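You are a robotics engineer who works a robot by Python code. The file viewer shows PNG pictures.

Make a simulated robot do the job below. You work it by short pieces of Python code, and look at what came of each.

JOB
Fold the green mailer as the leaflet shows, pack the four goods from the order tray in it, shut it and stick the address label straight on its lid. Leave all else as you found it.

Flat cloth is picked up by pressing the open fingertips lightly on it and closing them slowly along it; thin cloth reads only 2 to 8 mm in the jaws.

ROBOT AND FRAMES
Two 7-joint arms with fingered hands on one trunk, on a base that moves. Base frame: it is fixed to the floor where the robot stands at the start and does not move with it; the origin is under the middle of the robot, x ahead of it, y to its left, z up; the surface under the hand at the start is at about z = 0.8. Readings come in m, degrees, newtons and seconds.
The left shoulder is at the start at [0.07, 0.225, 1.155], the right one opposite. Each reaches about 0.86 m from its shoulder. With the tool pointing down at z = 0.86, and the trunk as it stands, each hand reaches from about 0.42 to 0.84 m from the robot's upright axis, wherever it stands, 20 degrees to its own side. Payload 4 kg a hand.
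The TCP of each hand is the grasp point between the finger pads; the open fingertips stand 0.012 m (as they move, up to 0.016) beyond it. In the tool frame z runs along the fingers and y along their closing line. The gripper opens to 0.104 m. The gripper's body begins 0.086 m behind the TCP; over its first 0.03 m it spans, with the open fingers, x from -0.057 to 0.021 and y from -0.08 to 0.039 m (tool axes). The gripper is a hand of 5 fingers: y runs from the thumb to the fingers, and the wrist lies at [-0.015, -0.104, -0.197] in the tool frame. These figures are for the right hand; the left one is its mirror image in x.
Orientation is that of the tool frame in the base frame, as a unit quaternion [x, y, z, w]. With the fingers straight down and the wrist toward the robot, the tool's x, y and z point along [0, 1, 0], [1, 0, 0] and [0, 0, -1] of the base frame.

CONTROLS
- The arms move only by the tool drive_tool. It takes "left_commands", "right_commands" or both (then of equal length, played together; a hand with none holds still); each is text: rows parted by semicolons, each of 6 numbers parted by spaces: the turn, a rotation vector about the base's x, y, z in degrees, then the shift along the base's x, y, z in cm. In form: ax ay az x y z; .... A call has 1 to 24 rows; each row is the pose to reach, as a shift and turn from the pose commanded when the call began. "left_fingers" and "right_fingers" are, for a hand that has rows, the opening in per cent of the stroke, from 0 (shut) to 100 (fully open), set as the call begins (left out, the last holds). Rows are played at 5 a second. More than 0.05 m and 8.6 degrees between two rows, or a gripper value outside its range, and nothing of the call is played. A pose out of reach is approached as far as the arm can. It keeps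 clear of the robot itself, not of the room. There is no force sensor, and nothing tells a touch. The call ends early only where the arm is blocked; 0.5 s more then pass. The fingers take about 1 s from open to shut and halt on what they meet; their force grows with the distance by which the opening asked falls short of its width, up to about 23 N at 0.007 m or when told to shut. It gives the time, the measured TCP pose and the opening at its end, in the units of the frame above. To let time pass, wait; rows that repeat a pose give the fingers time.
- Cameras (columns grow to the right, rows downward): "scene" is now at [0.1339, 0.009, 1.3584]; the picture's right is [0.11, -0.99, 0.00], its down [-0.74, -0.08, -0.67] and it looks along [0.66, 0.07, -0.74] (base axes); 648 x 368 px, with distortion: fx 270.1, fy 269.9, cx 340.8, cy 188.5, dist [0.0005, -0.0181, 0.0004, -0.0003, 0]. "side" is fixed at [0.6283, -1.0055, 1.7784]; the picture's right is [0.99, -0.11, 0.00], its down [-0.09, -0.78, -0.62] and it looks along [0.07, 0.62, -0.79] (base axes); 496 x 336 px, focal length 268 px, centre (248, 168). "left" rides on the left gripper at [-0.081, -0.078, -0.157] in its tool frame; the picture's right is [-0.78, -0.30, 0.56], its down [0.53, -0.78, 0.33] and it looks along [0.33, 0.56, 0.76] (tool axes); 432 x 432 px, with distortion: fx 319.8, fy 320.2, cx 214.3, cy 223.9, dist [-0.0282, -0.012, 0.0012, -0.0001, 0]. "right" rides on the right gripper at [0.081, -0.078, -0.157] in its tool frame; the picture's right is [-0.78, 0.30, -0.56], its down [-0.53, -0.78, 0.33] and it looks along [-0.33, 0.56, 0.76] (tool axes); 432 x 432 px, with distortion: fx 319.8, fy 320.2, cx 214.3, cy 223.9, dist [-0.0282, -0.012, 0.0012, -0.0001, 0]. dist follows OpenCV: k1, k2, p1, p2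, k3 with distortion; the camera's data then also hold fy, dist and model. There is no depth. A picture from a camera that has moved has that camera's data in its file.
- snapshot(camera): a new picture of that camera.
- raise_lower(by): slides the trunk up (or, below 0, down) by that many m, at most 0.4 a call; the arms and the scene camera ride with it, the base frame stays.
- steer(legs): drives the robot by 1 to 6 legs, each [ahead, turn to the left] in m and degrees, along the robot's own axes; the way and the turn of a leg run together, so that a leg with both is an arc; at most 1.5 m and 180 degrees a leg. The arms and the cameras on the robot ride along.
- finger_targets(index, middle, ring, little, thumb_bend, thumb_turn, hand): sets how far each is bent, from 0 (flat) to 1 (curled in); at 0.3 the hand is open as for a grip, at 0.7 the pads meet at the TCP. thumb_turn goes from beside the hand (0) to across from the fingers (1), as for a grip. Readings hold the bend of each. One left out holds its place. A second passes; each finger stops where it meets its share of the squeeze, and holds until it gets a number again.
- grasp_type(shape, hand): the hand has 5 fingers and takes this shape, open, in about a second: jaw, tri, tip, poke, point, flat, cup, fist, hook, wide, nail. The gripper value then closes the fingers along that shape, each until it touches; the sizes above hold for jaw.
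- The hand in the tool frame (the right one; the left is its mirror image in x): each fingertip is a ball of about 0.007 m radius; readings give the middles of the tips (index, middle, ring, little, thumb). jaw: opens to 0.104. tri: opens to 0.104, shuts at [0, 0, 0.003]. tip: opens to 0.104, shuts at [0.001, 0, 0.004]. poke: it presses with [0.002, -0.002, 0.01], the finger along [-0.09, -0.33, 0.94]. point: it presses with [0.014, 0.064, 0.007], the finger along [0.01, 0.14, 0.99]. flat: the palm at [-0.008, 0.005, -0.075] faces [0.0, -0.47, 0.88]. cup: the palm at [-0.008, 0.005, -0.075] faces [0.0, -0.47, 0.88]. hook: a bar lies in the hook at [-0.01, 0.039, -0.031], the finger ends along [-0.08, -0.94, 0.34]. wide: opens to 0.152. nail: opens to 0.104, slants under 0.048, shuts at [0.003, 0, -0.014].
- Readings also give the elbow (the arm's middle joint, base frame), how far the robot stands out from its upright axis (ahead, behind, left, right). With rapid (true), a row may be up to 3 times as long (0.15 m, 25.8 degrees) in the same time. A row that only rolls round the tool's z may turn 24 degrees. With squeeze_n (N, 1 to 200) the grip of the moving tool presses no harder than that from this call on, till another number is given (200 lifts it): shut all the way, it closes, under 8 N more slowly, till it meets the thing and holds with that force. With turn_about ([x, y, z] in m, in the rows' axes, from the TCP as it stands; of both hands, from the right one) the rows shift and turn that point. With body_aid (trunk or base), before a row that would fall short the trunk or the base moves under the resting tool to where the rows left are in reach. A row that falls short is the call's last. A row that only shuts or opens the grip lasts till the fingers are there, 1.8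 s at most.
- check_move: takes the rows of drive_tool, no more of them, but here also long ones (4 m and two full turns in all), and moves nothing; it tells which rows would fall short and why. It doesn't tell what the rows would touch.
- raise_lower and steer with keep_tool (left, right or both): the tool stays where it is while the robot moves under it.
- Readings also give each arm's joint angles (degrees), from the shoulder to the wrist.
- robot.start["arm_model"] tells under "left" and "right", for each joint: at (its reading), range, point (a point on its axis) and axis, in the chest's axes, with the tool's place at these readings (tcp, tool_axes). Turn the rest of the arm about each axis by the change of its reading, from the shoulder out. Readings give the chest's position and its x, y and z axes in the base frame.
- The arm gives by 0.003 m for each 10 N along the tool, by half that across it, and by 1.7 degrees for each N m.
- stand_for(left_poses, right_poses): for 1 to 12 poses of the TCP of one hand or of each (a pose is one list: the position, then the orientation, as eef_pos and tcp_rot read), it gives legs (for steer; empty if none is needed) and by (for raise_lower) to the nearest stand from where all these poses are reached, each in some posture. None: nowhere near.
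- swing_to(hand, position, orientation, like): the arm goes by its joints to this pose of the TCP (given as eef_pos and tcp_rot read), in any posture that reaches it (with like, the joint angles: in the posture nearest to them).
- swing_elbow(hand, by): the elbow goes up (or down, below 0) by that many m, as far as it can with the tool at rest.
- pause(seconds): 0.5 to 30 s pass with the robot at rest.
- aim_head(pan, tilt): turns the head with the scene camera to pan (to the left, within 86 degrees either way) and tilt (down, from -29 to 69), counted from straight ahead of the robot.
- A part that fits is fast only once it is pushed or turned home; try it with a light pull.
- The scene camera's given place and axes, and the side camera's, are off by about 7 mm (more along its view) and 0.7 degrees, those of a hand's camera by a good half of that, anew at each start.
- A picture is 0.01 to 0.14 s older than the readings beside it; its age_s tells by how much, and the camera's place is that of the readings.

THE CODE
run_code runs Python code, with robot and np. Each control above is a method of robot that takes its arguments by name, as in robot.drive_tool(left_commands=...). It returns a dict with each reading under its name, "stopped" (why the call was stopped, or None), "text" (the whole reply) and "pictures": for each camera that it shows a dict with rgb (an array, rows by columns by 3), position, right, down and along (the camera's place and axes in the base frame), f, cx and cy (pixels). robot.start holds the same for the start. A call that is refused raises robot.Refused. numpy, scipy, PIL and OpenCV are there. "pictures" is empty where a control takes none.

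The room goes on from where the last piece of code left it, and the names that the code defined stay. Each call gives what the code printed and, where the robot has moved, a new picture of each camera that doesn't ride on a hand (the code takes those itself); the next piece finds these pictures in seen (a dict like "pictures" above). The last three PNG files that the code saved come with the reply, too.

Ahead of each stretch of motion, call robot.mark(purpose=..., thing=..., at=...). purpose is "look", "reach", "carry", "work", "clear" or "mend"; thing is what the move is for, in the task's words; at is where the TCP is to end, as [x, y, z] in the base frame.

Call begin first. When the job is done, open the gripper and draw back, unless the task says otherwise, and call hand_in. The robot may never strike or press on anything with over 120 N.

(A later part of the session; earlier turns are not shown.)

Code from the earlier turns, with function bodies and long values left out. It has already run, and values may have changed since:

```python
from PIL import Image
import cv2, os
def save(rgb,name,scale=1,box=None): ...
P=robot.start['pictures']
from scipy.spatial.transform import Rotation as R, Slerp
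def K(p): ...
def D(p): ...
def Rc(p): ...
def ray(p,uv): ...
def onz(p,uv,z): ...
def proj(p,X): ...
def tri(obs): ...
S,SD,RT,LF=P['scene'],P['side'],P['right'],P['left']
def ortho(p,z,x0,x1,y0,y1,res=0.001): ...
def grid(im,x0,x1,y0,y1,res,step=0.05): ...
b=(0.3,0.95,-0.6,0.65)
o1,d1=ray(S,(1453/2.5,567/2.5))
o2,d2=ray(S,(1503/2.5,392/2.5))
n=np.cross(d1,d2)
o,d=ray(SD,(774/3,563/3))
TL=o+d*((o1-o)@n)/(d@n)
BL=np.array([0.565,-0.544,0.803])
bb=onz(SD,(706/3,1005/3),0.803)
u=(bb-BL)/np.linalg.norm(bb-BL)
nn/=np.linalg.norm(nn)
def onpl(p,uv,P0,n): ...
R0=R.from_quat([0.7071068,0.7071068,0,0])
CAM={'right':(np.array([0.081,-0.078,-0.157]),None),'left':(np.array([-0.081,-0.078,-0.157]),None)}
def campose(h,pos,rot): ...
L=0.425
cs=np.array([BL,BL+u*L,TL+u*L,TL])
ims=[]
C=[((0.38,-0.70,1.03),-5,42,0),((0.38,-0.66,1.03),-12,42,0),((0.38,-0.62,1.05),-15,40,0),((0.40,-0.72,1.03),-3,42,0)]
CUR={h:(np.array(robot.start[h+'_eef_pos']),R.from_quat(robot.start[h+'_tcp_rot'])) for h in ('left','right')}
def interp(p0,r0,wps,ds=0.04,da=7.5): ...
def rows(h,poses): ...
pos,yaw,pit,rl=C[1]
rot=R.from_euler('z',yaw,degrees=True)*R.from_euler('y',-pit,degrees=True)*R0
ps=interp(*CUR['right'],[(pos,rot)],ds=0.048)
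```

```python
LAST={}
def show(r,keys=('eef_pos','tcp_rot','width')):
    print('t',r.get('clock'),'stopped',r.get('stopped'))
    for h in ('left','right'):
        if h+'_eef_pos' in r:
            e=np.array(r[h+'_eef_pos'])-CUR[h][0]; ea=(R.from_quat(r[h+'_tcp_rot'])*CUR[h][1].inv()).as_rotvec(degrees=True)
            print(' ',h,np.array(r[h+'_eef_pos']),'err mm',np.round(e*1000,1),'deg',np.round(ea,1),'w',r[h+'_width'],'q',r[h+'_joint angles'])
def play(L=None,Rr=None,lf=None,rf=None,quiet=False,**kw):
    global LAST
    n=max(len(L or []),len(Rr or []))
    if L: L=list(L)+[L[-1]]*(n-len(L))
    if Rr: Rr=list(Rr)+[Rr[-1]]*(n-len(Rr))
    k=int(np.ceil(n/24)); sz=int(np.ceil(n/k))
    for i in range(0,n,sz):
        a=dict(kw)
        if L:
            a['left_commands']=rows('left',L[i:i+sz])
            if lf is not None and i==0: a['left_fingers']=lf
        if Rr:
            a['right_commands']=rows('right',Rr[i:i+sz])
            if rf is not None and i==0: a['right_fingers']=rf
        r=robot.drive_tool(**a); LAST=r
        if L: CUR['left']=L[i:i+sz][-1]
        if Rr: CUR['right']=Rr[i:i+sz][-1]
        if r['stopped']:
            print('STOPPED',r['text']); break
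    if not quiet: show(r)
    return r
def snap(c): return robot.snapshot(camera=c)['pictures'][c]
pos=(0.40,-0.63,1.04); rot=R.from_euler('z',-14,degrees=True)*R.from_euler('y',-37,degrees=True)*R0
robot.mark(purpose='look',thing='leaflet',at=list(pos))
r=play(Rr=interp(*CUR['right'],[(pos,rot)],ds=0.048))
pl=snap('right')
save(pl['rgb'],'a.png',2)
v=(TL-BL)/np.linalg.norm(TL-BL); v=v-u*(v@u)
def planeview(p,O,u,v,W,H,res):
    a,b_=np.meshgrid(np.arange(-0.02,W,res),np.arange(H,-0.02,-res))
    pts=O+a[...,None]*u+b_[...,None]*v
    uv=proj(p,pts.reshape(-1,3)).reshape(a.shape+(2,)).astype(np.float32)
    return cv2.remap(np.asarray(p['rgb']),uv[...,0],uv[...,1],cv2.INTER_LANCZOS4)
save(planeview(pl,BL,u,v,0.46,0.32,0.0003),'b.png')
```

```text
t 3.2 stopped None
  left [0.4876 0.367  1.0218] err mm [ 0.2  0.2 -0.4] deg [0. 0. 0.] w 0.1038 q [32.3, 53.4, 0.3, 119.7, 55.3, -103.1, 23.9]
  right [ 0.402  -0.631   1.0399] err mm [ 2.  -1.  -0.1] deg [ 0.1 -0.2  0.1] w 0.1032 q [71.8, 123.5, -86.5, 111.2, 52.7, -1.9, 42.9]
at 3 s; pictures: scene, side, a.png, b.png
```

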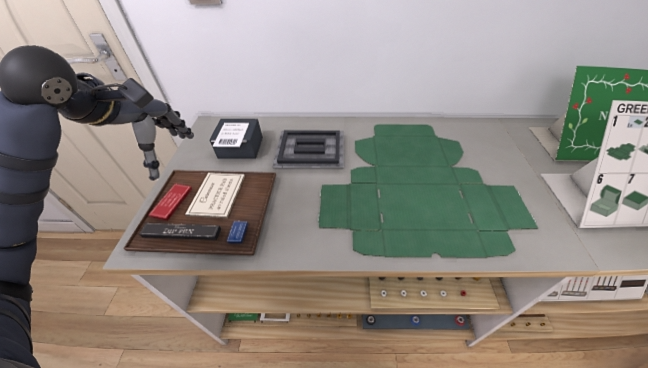

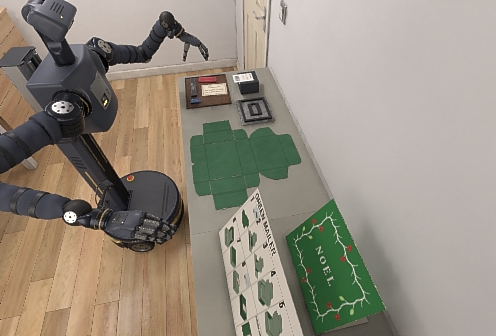

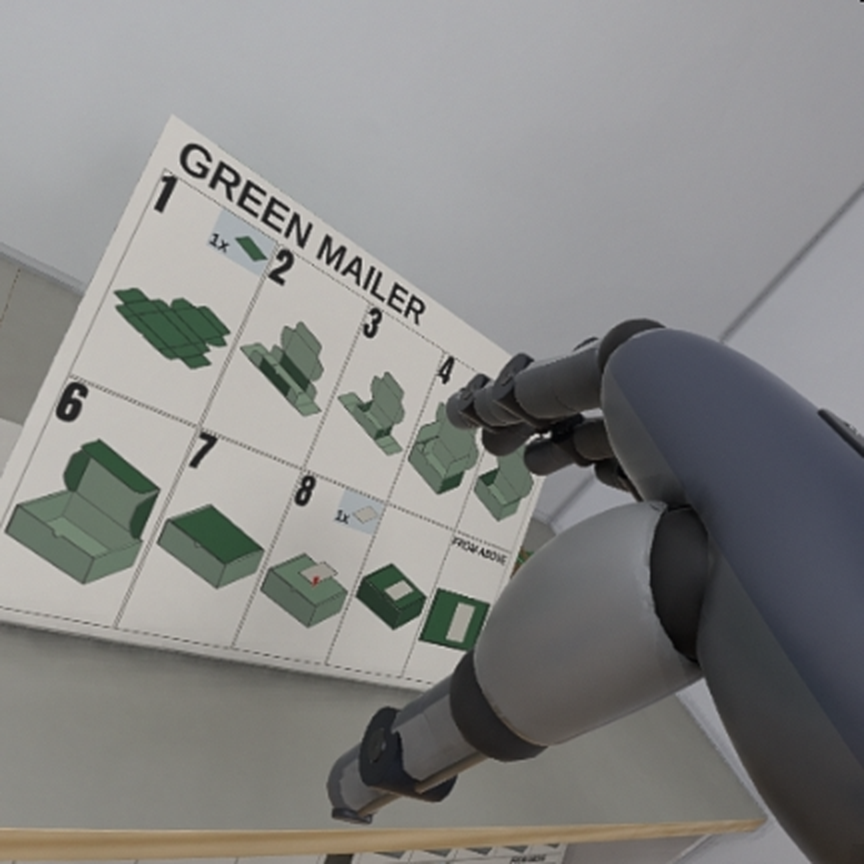

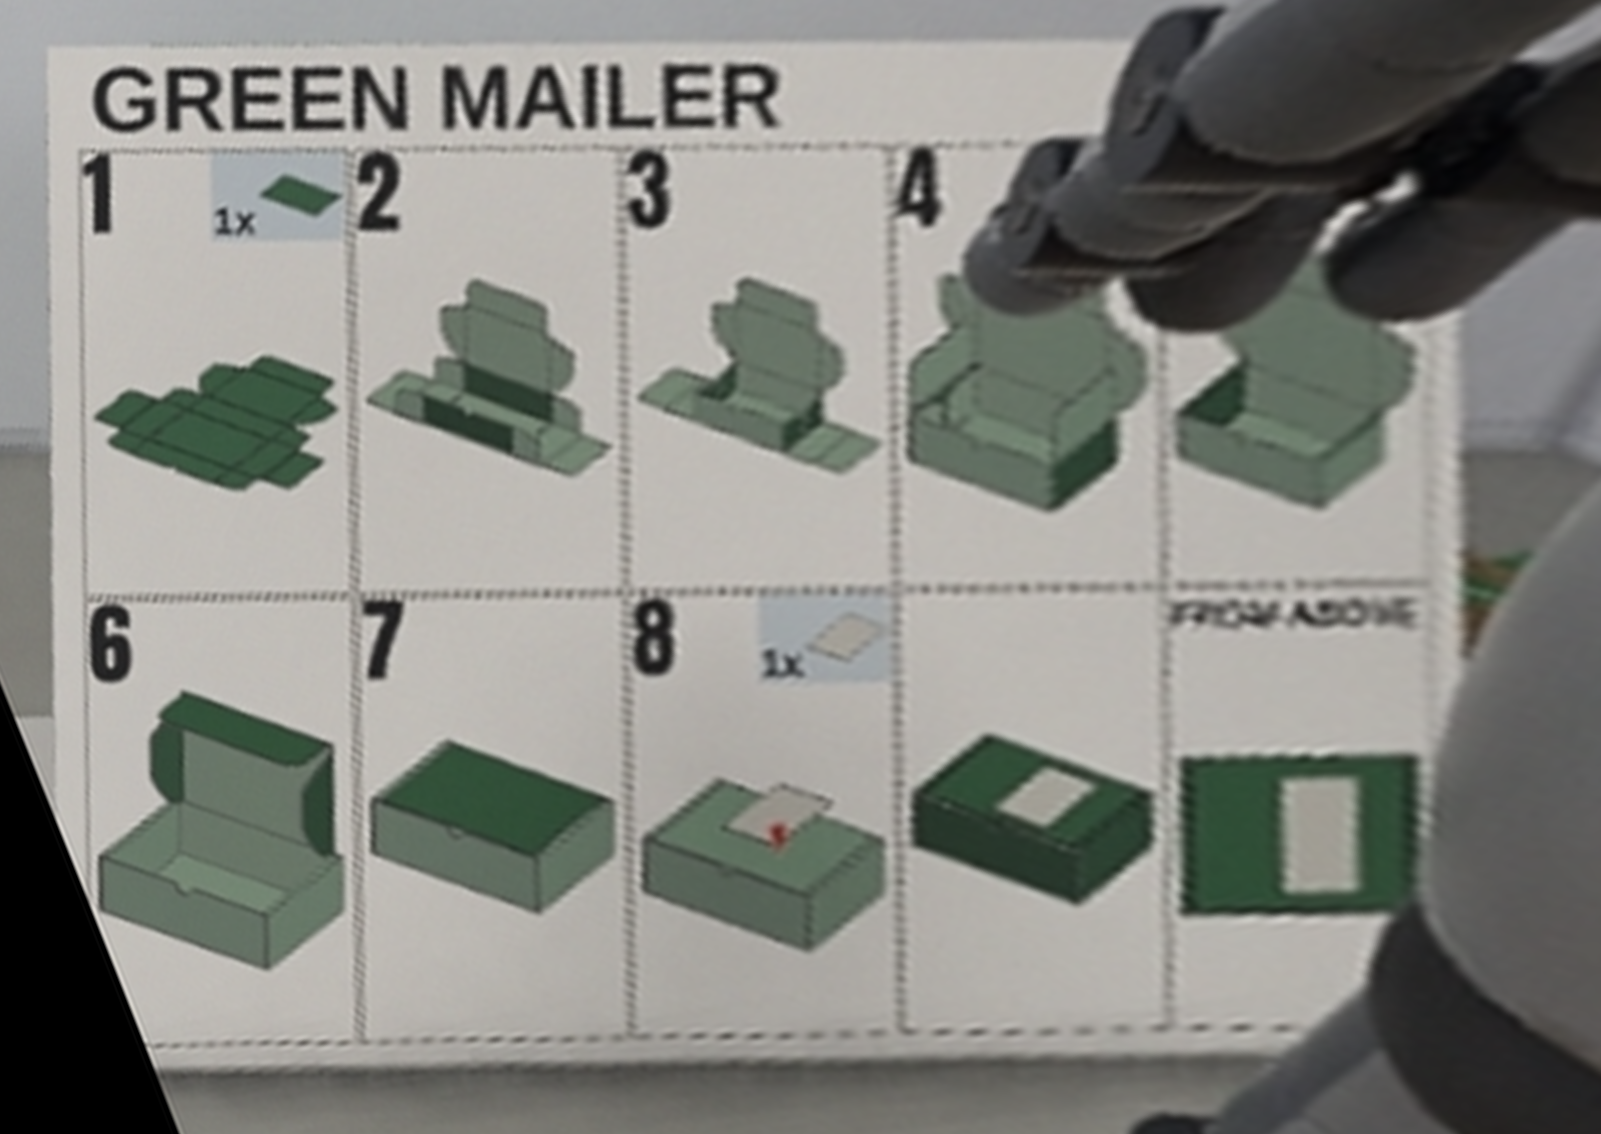

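```python
save(planeview(pl,BL,u,v,0.46,0.32,0.00015)[200:1100,550:2400],'a.png')
AM=robot.start['arm_model']
def fk(h,q,chest=None):
    m=AM[h]; T=np.eye(4); pts=[]
    for i in range(7):
        a=np.array(m['axis'][i]);a=a/np.linalg.norm(a); p=np.array(m['point'][i])
        pts.append(T[:3,:3]@p+T[:3,3])
        Ri=R.from_rotvec(a*np.radians(q[i]-m['at'][i])).as_matrix(); Ti=np.eye(4); Ti[:3,:3]=Ri; Ti[:3,3]=p-Ri@p; T=T@Ti
    pos=T[:3,:3]@np.array(m['tcp'])+T[:3,3]; M=T[:3,:3]@np.array(m['tool_axes']).T
    cp,cR=chest if chest else CHEST
    return cp+cR@pos,R.from_matrix(cR@M),np.array([cp+cR@x for x in pts])
CHEST=(np.array(r['chest position']),np.array(r['chest axes']).T)
print(fk('right',r['right_joint angles'])[0],r['right_eef_pos'],CHEST)
from scipy.optimize import least_squares
def ik(h,pos,rot,q0,chest=None,w=1e-4):
    rg=np.array(AM[h]['range']); q0=np.clip(q0,rg[:,0]+2.1,rg[:,1]-2.1)
    def f(q):
        p,rr,_=fk(h,q,chest); return np.r_[p-pos,0.2*(rr*rot.inv()).as_rotvec(),w*np.radians(q-q0)*10]
    s=least_squares(f,q0,bounds=(rg[:,0]+2,rg[:,1]-2),x_scale=50); e=f(s.x)
    return s.x,np.linalg.norm(e[:6])
b=(0.40,1.0,-0.48,0.15)
S1=seen['scene']
save(grid(ortho(RT,0.8,*b,res=0.0005),*b,0.0005),'b.png')
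save(RT['rgb'],'c.png',5,(0,100,280,400))
```

```text
[ 0.4005 -0.6307  1.0393] [0.402, -0.631, 1.0399] (array([-0.0012,  0.0003,  1.1565]), array([[ 1.    ,  0.    ,  0.0002],
       [ 0.    ,  1.    ,  0.0004],
       [-0.0002, -0.0004,  1.    ]]))
at 3 s; pictures: a.png, b.png, c.png
```

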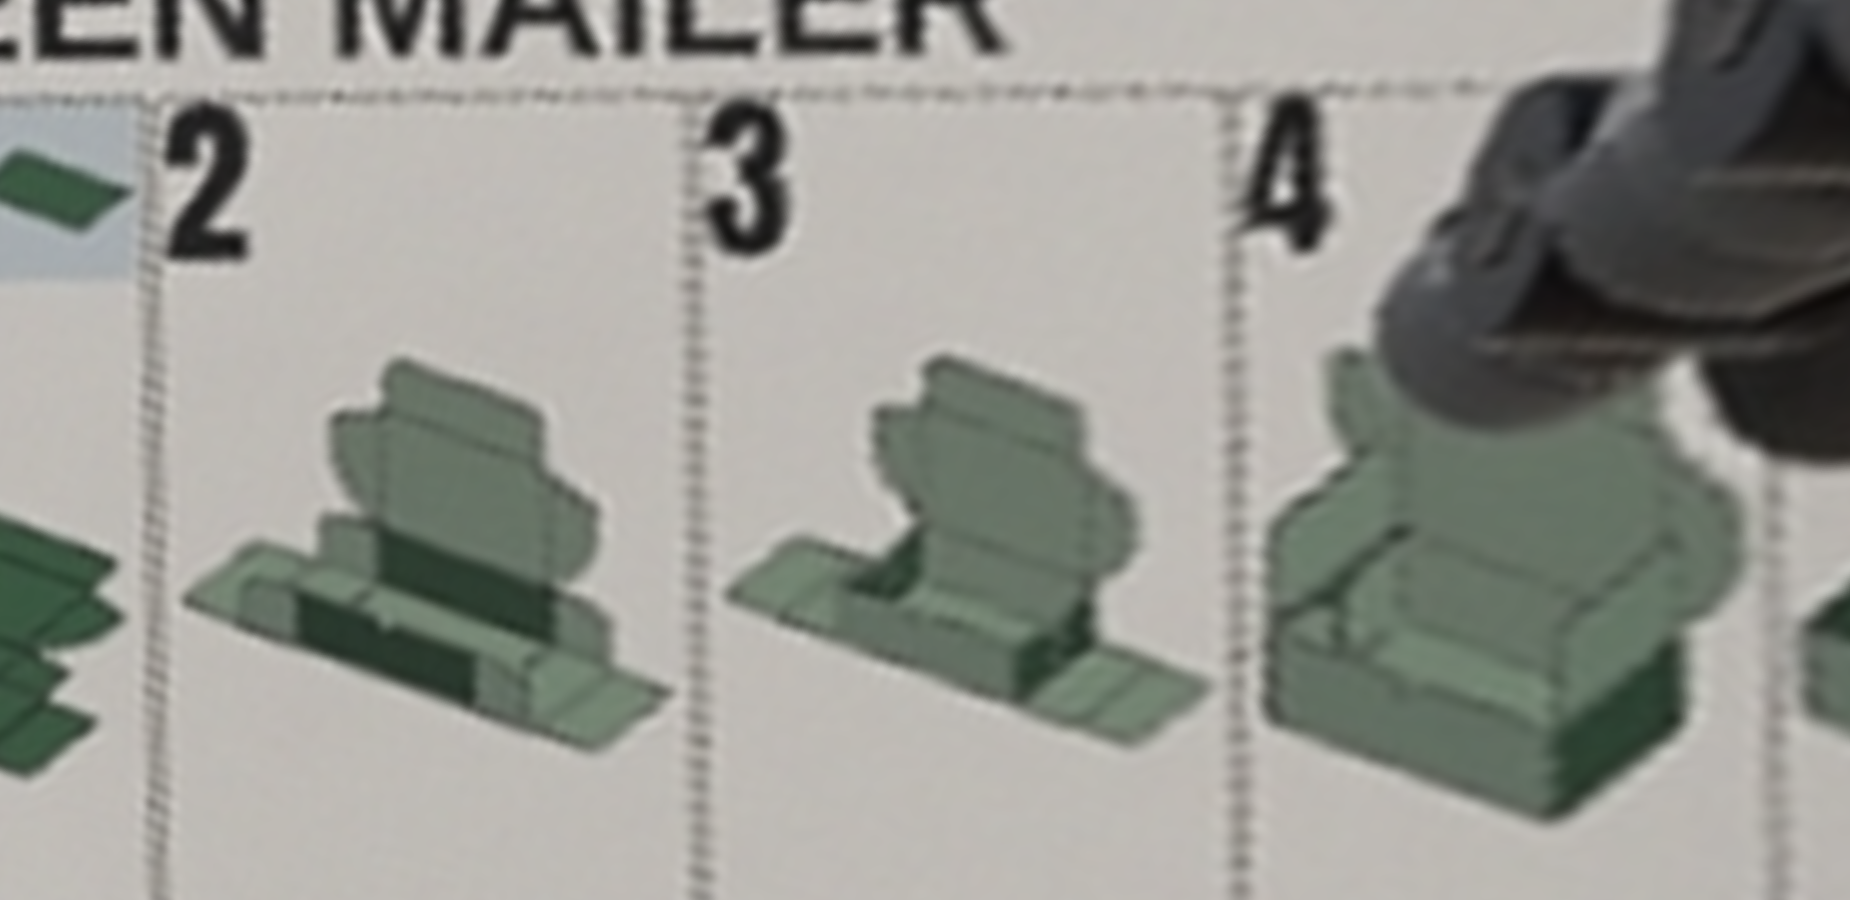

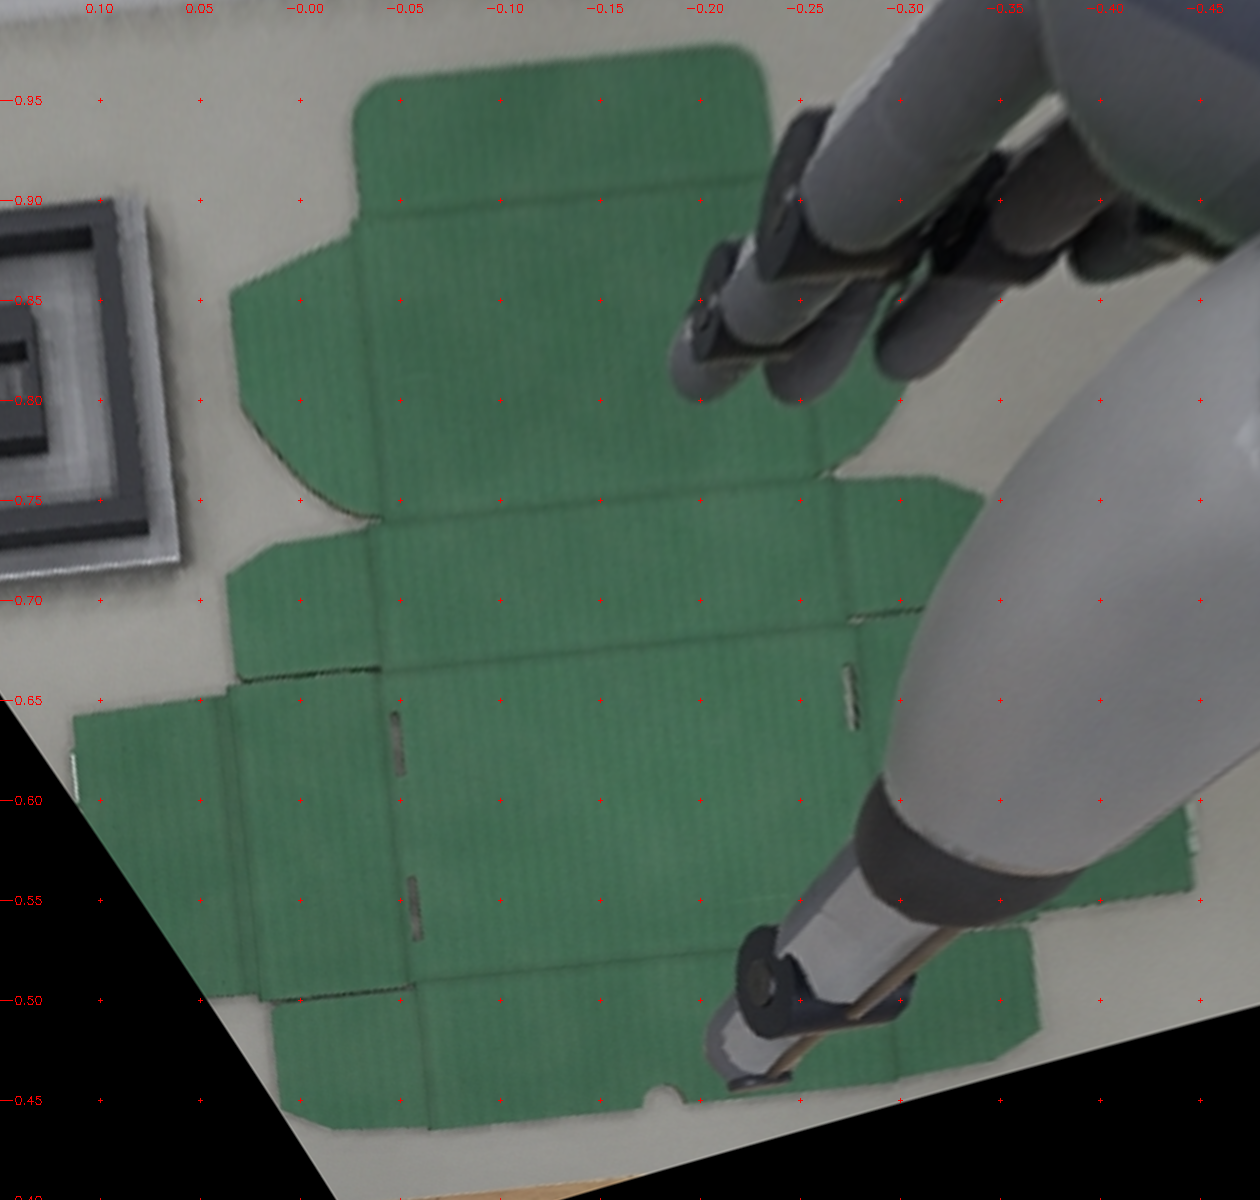

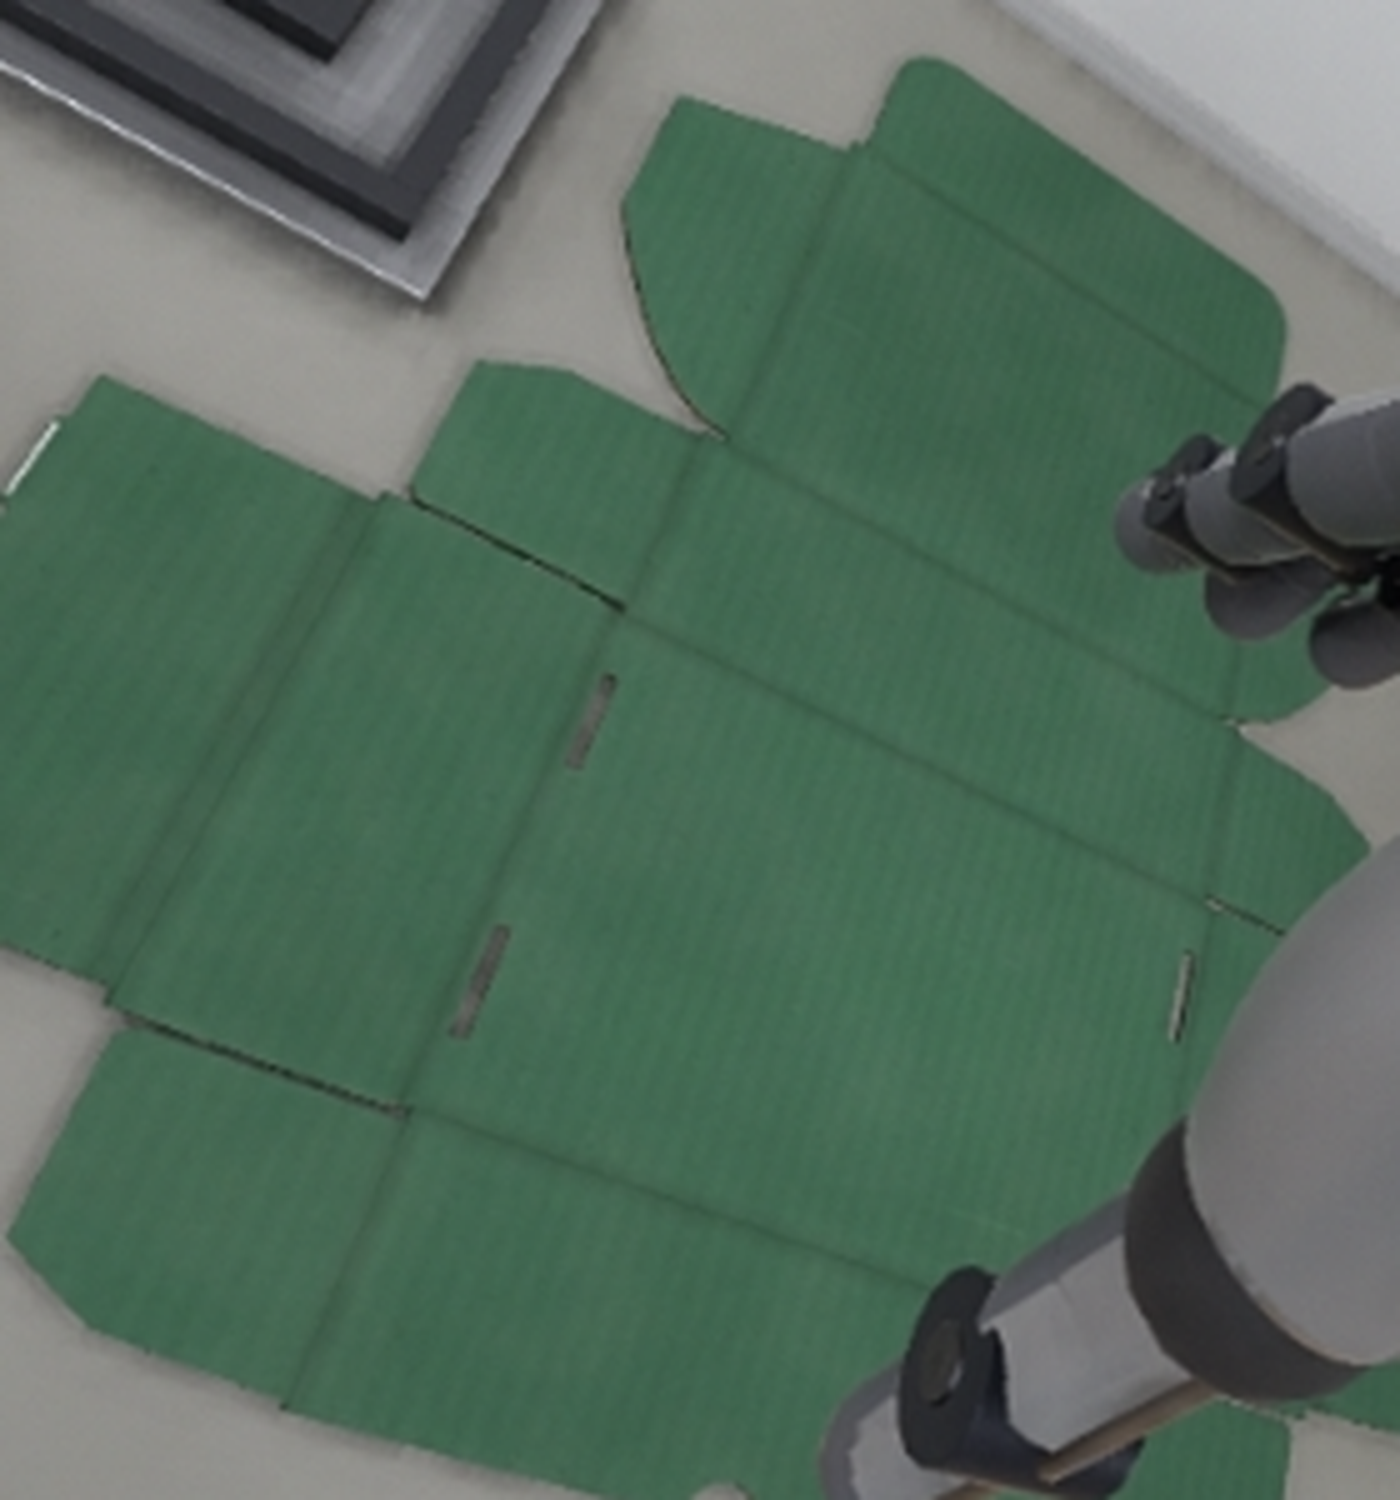

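```python
def toolpts(h,r,pts):
    return np.array(r[h+'_eef_pos'])+R.from_quat(r[h+'_tcp_rot']).apply(pts)
print(proj(pl,toolpts('right',r,r['right_fingertips'])))
im1=Image.fromarray(pl['rgb']).crop((150,330,250,430)).resize((800,800),Image.BICUBIC)
im2=Image.fromarray(pl['rgb']).crop((210,160,310,260)).resize((800,800),Image.BICUBIC)
def br(im,g=0.6): return (255*(np.asarray(im)/255.)**g).astype(np.uint8)
save(np.hstack([br(im1),br(im2)]),'a.png')
pL=snap('left'); print(proj(pL,toolpts('left',r,r['left_fingertips'])))
im1=Image.fromarray(pL['rgb']).crop((190,332,290,432)).resize((800,800),Image.BICUBIC)
im2=Image.fromarray(pL['rgb']).crop((120,160,220,260)).resize((800,800),Image.BICUBIC)
save(np.hstack([br(im1),br(im2)]),'b.png')
im1=Image.fromarray(S1['rgb']).crop((60,60,220,190)).resize((960,780),Image.BICUBIC)
im2=Image.fromarray(SD['rgb']).crop((150,5,230,70)).resize((960,780),Image.BICUBIC)
save(np.hstack([br(im1),br(im2)]),'c.png')
```

```text
[[227.2743 207.3111]
 [246.1257 218.8074]
 [266.3451 230.8977]
 [300.3086 235.2572]
 [173.4994 388.4576]]
[[202.7592 209.3216]
 [185.2718 222.1052]
 [163.1886 231.2584]
 [130.1559 236.6519]
 [256.5367 392.1942]]
at 3 s; pictures: a.png, b.png, c.png
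```

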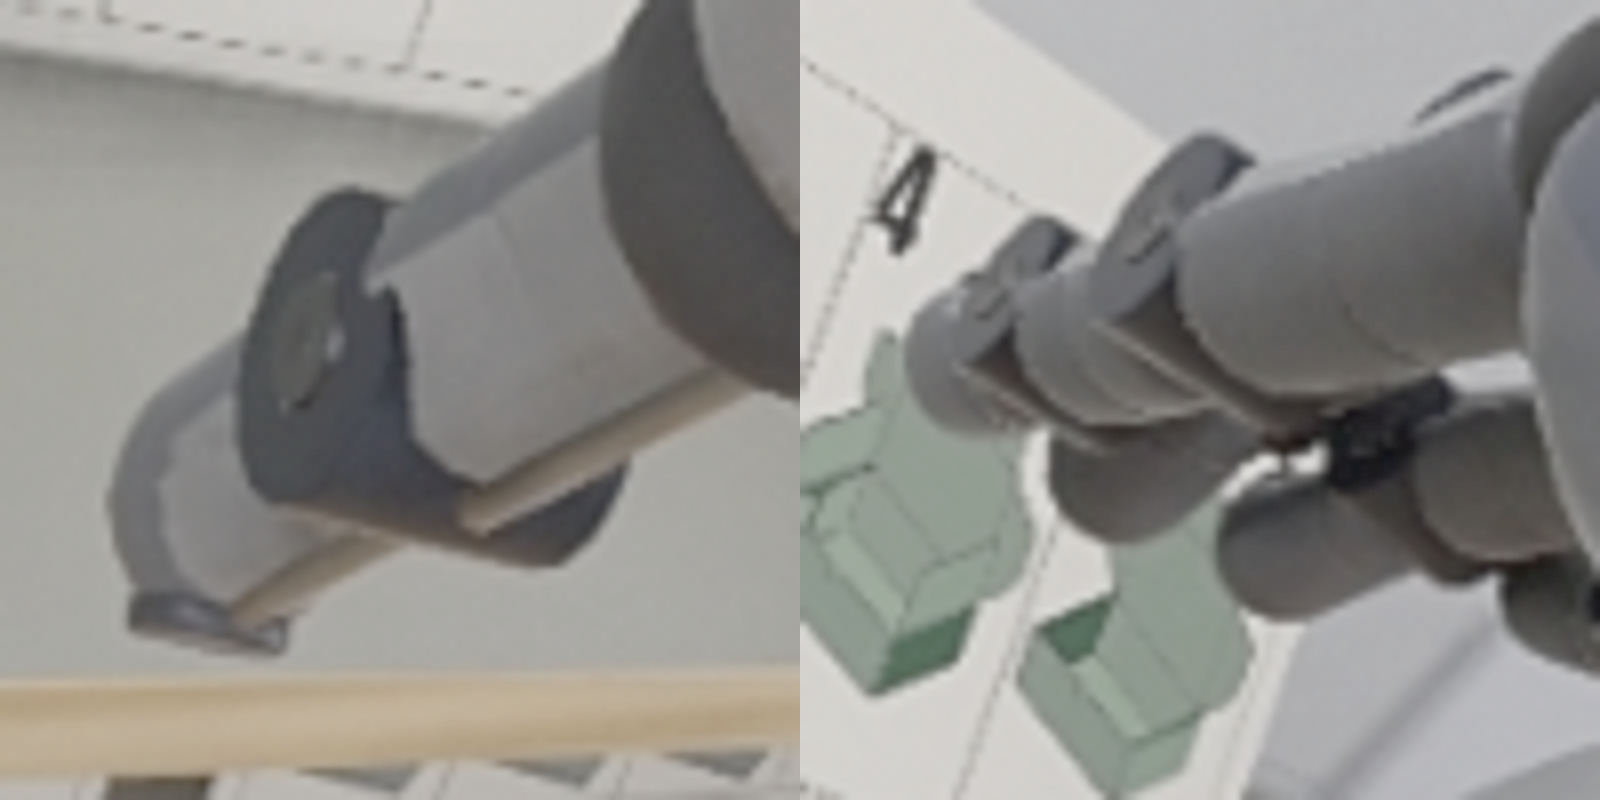

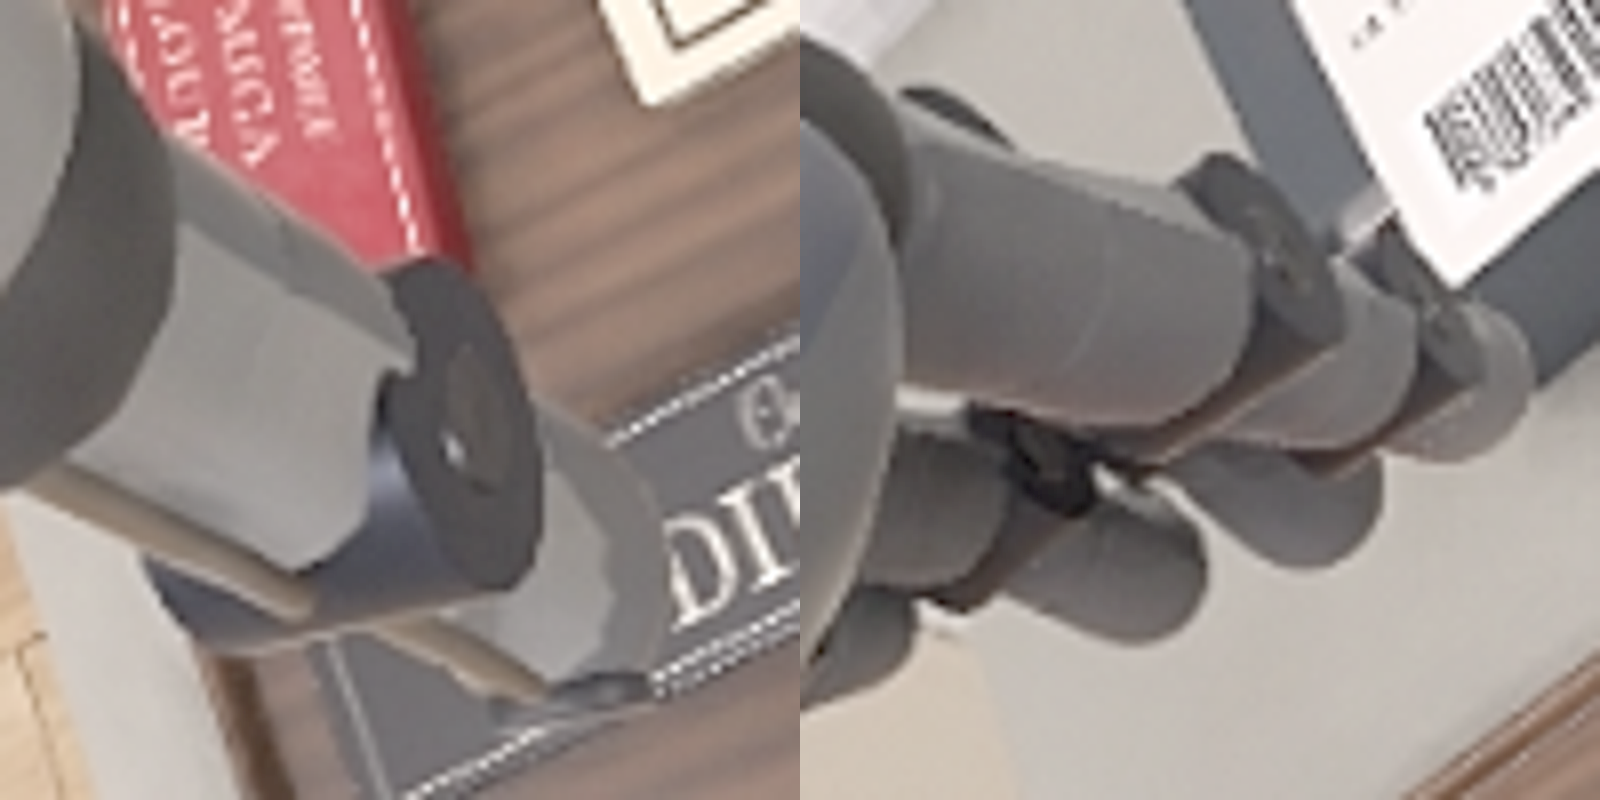

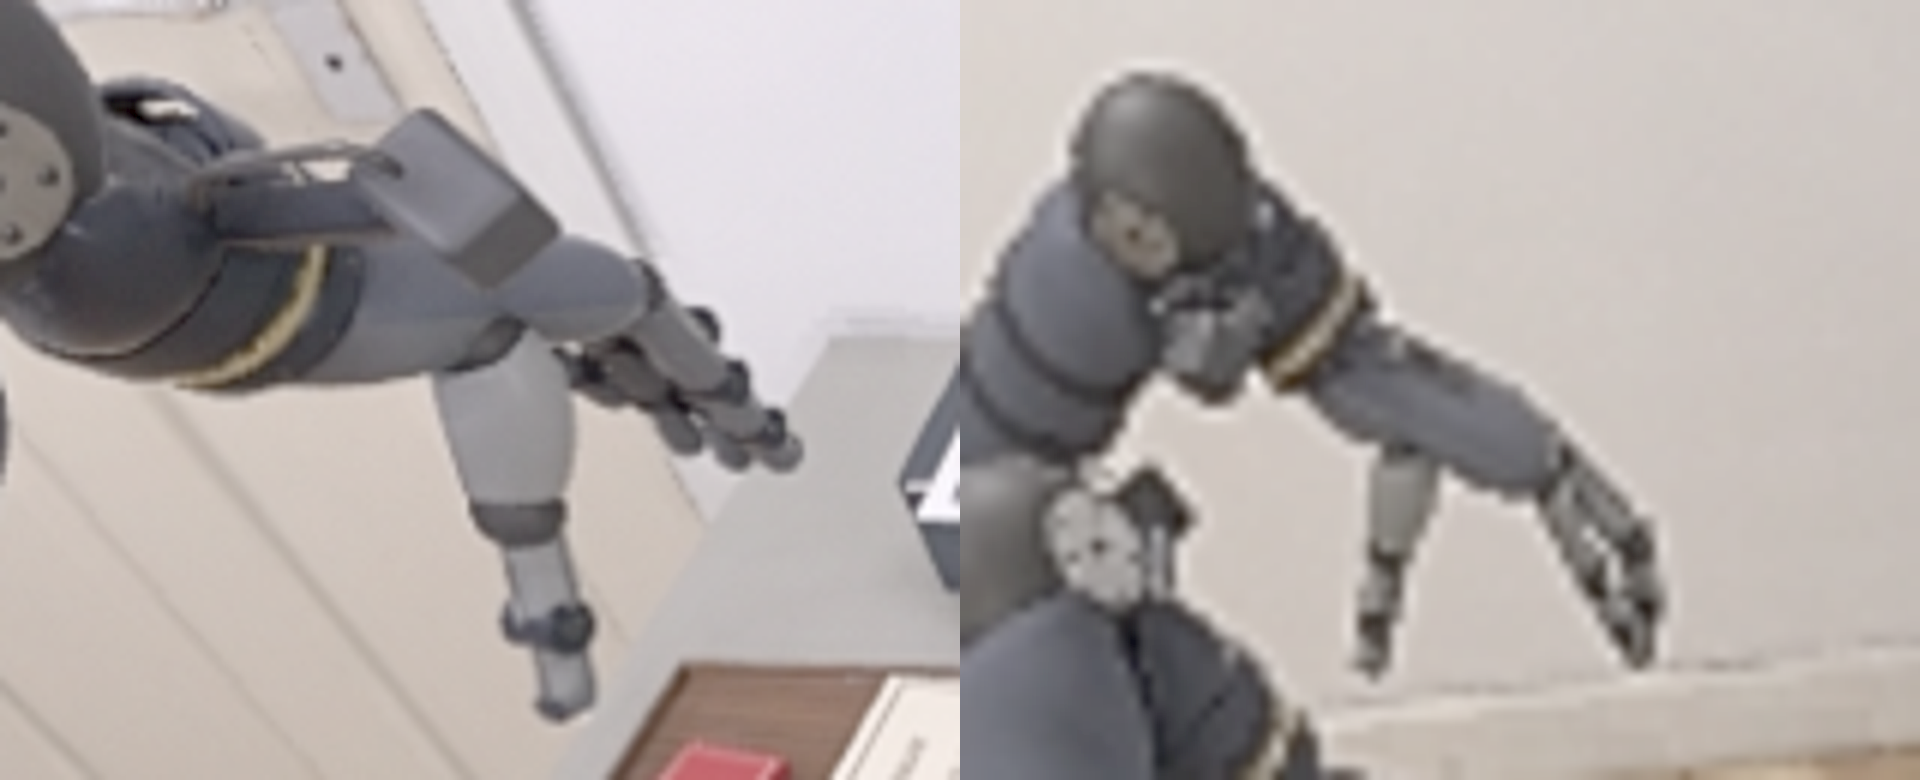

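```python
MF={'o':np.array([0.5985,-0.167,0.8]),'psi':5.8}
def Rz(a): return R.from_euler('z',a,degrees=True)
def W(p): return MF['o']+Rz(MF['psi']).apply(np.array(p,float))
def Mi(p): return Rz(-MF['psi']).apply(np.array(p,float)-MF['o'])
def ori(yaw=0,pitch=0,roll=0): return Rz(MF['psi']+yaw)*R.from_euler('y',-pitch,degrees=True)*R.from_euler('x',roll,degrees=True)*R0
def at(pm,rot,off=(0,0,0)): return (W(pm)-rot.apply(np.array(off,float)),rot)
TH=(0,-0.06,0.002)
keys=[('Lhold','left',at((0,0.05,0.012),ori(-70))),
('Lhold45','left',at((0,0.05,0.012),ori(-45,15))),
('Rscoop','right',at((-0.165,-0.04,0.008),ori(0,50),TH)),
('Rscoop20','right',at((-0.165,-0.04,0.008),ori(25,50),TH)),
('Rhold','right',at((0,-0.05,0.012),ori(45))),
('Lscoopback','left',at((0.11,0.2,0.008),ori(-80,50),TH)),
('Lscoopwing','left',at((0.18,0.17,0.008),ori(-50,50),TH)),
('Lscoopside','left',at((0.0,0.28,0.008),ori(-90,50),TH)),
('Lin','left',at((0.0,0.09,0.03),ori(-90,0))),
('Lin2','left',at((0.0,0.09,0.03),ori(-45,0))),
('Rin','right',at((0.0,-0.09,0.03),ori(90,0))),
('Rin2','right',at((0.0,-0.09,0.03),ori(45,0))),
('Rfar','right',at((0.36,-0.0,0.01),ori(0,20))),
('Rtop','right',at((0.08,-0.0,0.29),ori(0,40))),
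('Ltop','left',at((0.08,-0.0,0.29),ori(-30,40))),
('Lpen','left',((0.45,0.43,0.82),ori(0,0))),
('Lred','left',((0.54,0.51,0.82),ori(-90,0))),
('Llabel','left',((0.68,0.41,0.89),ori(0,70))),
]
def chest(x,y,hd,z=1.155): return (np.array([x,y,z]),Rz(hd).as_matrix())
seeds=[np.array([32,53,0,120,55,-103,24.]),np.array([50,40,-30,80,40,-60,30.]),np.array([10,30,0,90,0,0,0.]),np.array([60,70,-60,80,0,-40,0.])]
def bestik(h,pose,ch=None):
    return min((ik(h,pose[0],pose[1],s,ch) for s in seeds),key=lambda x:round(x[1],3))
for nm,h,pose in keys:
    s=nm.ljust(12)
    for ch in (chest(0,0,0),chest(0.09,-0.03,-15),chest(0.1,-0.2,5.8)):
        q,e=bestik(h,pose,ch); s+=' | %.3f %s'%(e,np.round(q).astype(int))
    print(s)
```

```text
Lhold        | 0.000 [ 49  -6 -42  63  42 -70 -24] | 0.000 [ 30  21 -38 106  40 -78  -3] | 0.000 [ 33  19 -37 100  53 -81 -26]
Lhold45      | 0.000 [ 36  -1 -45  82  18 -56  10] | 0.000 [ 17  21 -38 117   9 -67  24] | 0.000 [ 19  24 -35 113  33 -61   0]
Rscoop       | 0.000 [-24   9   2 128  14 -16  -5] | 0.000 [-28  10 -16 132   8 -15  -8] | 0.000 [  6  31 -78 130 -73 -82  79]
Rscoop20     | 0.000 [-19  50 -12 121  35   2   5] | 0.000 [-10  45 -31 127  32  -4  -2] | 0.000 [-36   9 -23 134   6 -11 -13]
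Rhold        | 0.000 [ 36  28 -21  82  58 -77 -34] | 0.000 [ 36  18 -35  92  53 -79 -28] | 0.000 [ 28  24 -36 110  38 -78   1]
Lscoopback   | 0.000 [  56   -3   12   23   78  -76 -102] | 0.000 [ 18  10  18  82  88 -80 -76] | 0.000 [ 40   9  12  50  87 -95 -90]
Lscoopwing   | 0.000 [ 62   8 -75  30  10  26  53] | 0.000 [ 31  46 -47  86  36   5  18] | 0.000 [ 56  37 -76  62   9  29  56]
Lscoopside   | 0.000 [ 32   4   6  65  88 -92 -83] | 0.000 [  4   9  30  98  96 -98 -74] | 0.000 [  27   16   18   67   95 -113  -83]
Lin          | 0.000 [ 52  -4 -36  60  54 -81 -49] | 0.000 [ 31  25 -31 105  58 -83 -27] | 0.000 [ 36  20 -31  94  66 -92 -49]
Lin2         | 0.000 [ 45   0 -45  80  27 -75   8] | 0.000 [ 27  24 -37 117  24 -86  23] | 0.000 [ 29  25 -35 111  40 -81   1]
Rin          | 0.000 [  53   23  -19   52   67 -103  -88] | 0.000 [  49   11  -29   67   68 -103  -79] | 0.000 [ 35  23 -27  95  69 -93 -52]
Rin2         | 0.000 [ 37  31 -18  80  61 -80 -38] | 0.000 [ 38  20 -31  91  56 -82 -31] | 0.000 [ 27  29 -32 112  44 -80  -2]
Rfar         | 0.103 [ 70  -3 -33   7  14 -11  17] | 0.081 [ 68 -20 -38   7   7 -12  24] | 0.037 [ 69 -13 -47   7  -4 -21  53]
Rtop         | 0.000 [ 47  22 -25 109  10 -69  28] | 0.000 [ 49   8 -39 114   5 -76  32] | 0.000 [ 52   9 -48 119 -13 -96  46]
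Ltop         | 0.000 [ 59 -10 -43  81   0 -60  32] | 0.000 [ 49  12 -40 118  -3 -84  38] | 0.000 [ 46  11 -34 119  17 -72  23]
Lpen         | 0.000 [ -9  42  18 116  40 -76  11] | 0.000 [-28  14  66 126  49 -86 -18] | 0.000 [ -7  42  40  93  56 -79 -27]
Lred         | 0.000 [  56   42   -9   29   64 -106 -111] | 0.000 [  -4   56   41   61   79 -113 -106] | 0.053 [  69   50  -13    7   54  -99 -137]
Llabel       | 0.000 [12 26  0 79 28 15 -3] | 0.000 [-25  27  31  98  28  19   7] | 0.000 [ 12  50 -12  62  28  34  25]
at 3 s; pictures: none, as the robot has not moved
```

```python
def sync(r,hs=('left','right')):
    global CHEST,LAST
    LAST=r
    CHEST=(np.array(r['chest position']),np.array(r['chest axes']).T)
    for h in hs: CUR[h]=(np.array(r[h+'_eef_pos']),R.from_quat(r[h+'_tcp_rot']))
VIEWS=[('scene',S1,None),('side',SD,None),('right',RT,None),('left',LF,None)]
robot.mark(purpose='reach',thing='green mailer',at=[0.63,0.23,1.02])
r=robot.steer(legs=[[0.075,-14]]); sync(r); print(r['text'])
pL1=snap('left'); save(pL1['rgb'],'a.png',2)
```

```text
clock: 5.1
left_eef_pos: [0.6364, 0.2264, 1.0229]
left_tcp_rot: [0.789, 0.614, 0.0, 0.0]
left_width: 0.1038
left_shape: jaw
left_bend: [0.3, 0.3, 0.3, 0.3, 0.3, 0.97]
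left_fingertips: [[-0.0056, 0.058, 0.0032], [0.0112, 0.0585, 0.0039], [0.0285, 0.06, -0.0006], [0.0434, 0.0578, -0.0193], [0.0007, -0.0594, 0.0018]]
left_joint angles: [32.3, 53.4, 0.4, 119.7, 55.3, -103.2, 23.9]
left_elbow: [0.381, 0.4168, 1.0021]
right_eef_pos: [0.31, -0.7195, 1.0397]
right_tcp_rot: [0.814, 0.487, 0.164, 0.273]
right_width: 0.1032
right_shape: jaw
right_bend: [0.3, 0.3, 0.3, 0.3, 0.3, 0.97]
right_fingertips: [[0.0059, 0.0576, 0.0029], [-0.0114, 0.0596, 0.0033], [-0.0288, 0.0591, 0.0003], [-0.0433, 0.0571, -0.0195], [-0.0001, -0.0588, 0.002]]
right_joint angles: [72.0, 123.5, -86.6, 111.4, 52.6, -2.1, 42.9]
right_elbow: [-0.1337, -0.4839, 1.2095]
trunk travel left (down, up): [-0.652, 0.288]
robot x, y, heading: [0.0746, -0.0117, -14.2]
stands out: [0.564, 0.27, 0.569, 0.688]
chest position: [0.0744, -0.0096, 1.1564]
chest axes: [[0.9694, -0.2456, 0.0004], [0.2456, 0.9694, -0.0001], [-0.0003, 0.0001, 1.0]]
head pan, tilt: [6.0, 48.1]
at 5 s; pictures: scene, side, a.png
```

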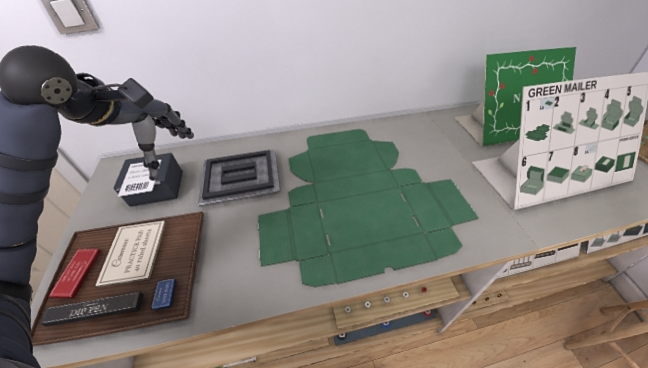

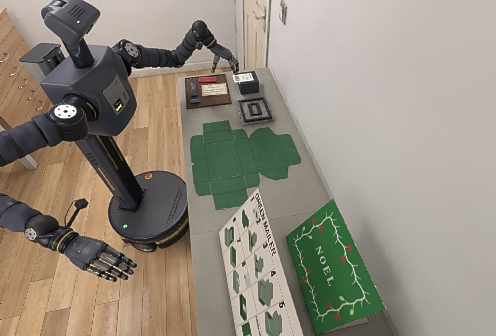

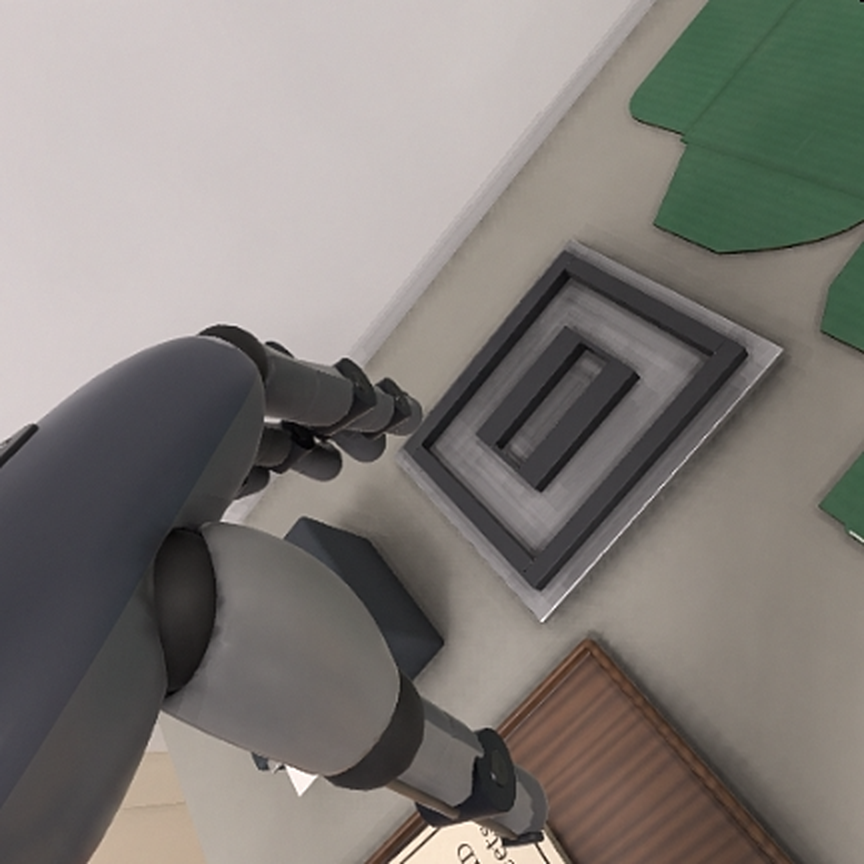

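```python
S2=seen['scene']
Lp=at((0.0,0.055,0.10),ori(-65)); Rp=at((-0.20,-0.04,0.06),ori(10,55),TH)
print(Lp[0],Rp[0])
Lw=interp(*CUR['left'],[(Lp[0],Lp[1],14)]); Rw=interp(*CUR['right'],[(Rp[0],Rp[1],14)])
print(robot.check_move(left_commands=rows('left',Lw),right_commands=rows('right',Rw))['text'])
robot.mark(purpose='reach',thing='green mailer front wall',at=list(Rp[0]))
r=play(Lw[:9],Rw[:9],lf=55)
pL2=snap('left'); pR2=snap('right'); rr2=r
r=play(Lw[9:],Rw[9:])
pL3=snap('left'); pR3=snap('right'); rr3=r
print(r['left_fingertips'],r['left_bend'])
save(np.hstack([pL2['rgb'],pR2['rgb']]),'a.png',2)
save(np.hstack([pL3['rgb'],pR3['rgb']]),'b.png',2)
```

```text
[ 0.5929 -0.1123  0.9   ] [ 0.4351 -0.2181  0.9103]
every row is in reach
left fingertips at the last pose, as now bent (base frame): [[0.619, -0.165, 0.897], [0.634, -0.158, 0.896], [0.649, -0.15, 0.9], [0.66, -0.139, 0.919], [0.564, -0.062, 0.898]]
right fingertips at the last pose, as now bent (base frame): [[0.468, -0.201, 0.956], [0.474, -0.217, 0.956], [0.475, -0.235, 0.958], [0.463, -0.254, 0.967], [0.404, -0.226, 0.86]]
t 10.0 stopped None
  left [0.6106 0.0084 0.9436] err mm [ 2.1 -0.3 -0.3] deg [-0.1  0.2 -0.1] w 0.0568 q [41.5, 34.1, -29.5, 118.6, 48.0, -93.8, 18.8]
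  right [ 0.3899 -0.396   0.9577] err mm [-0.5  1.2  1.2] deg [ 0.1  0.  -0. ] w 0.1032 q [78.6, 107.0, -122.3, 143.8, -68.4, -36.3, 133.1]
t 12.1 stopped None
  left [ 0.5942 -0.111   0.9012] err mm [1.3 1.3 1.2] deg [0.1 0.1 0.1] w 0.0567 q [45.0, 20.2, -42.1, 106.3, 44.2, -85.9, 9.2]
  right [ 0.4378 -0.2188  0.9086] err mm [ 2.7 -0.7 -1.7] deg [0.1 0.1 0.3] w 0.1032 q [61.6, 64.9, -120.3, 138.4, -69.2, -62.3, 117.4]
[[-0.0061, 0.0354, 0.0038], [0.0108, 0.0361, 0.0043], [0.0268, 0.036, 0.0001], [0.0422, 0.0385, -0.0119], [-0.0005, -0.037, 0.0022]] [0.48, 0.48, 0.48, 0.48, 0.48, 1.0]
at 12 s; pictures: scene, side, a.png, b.png
```

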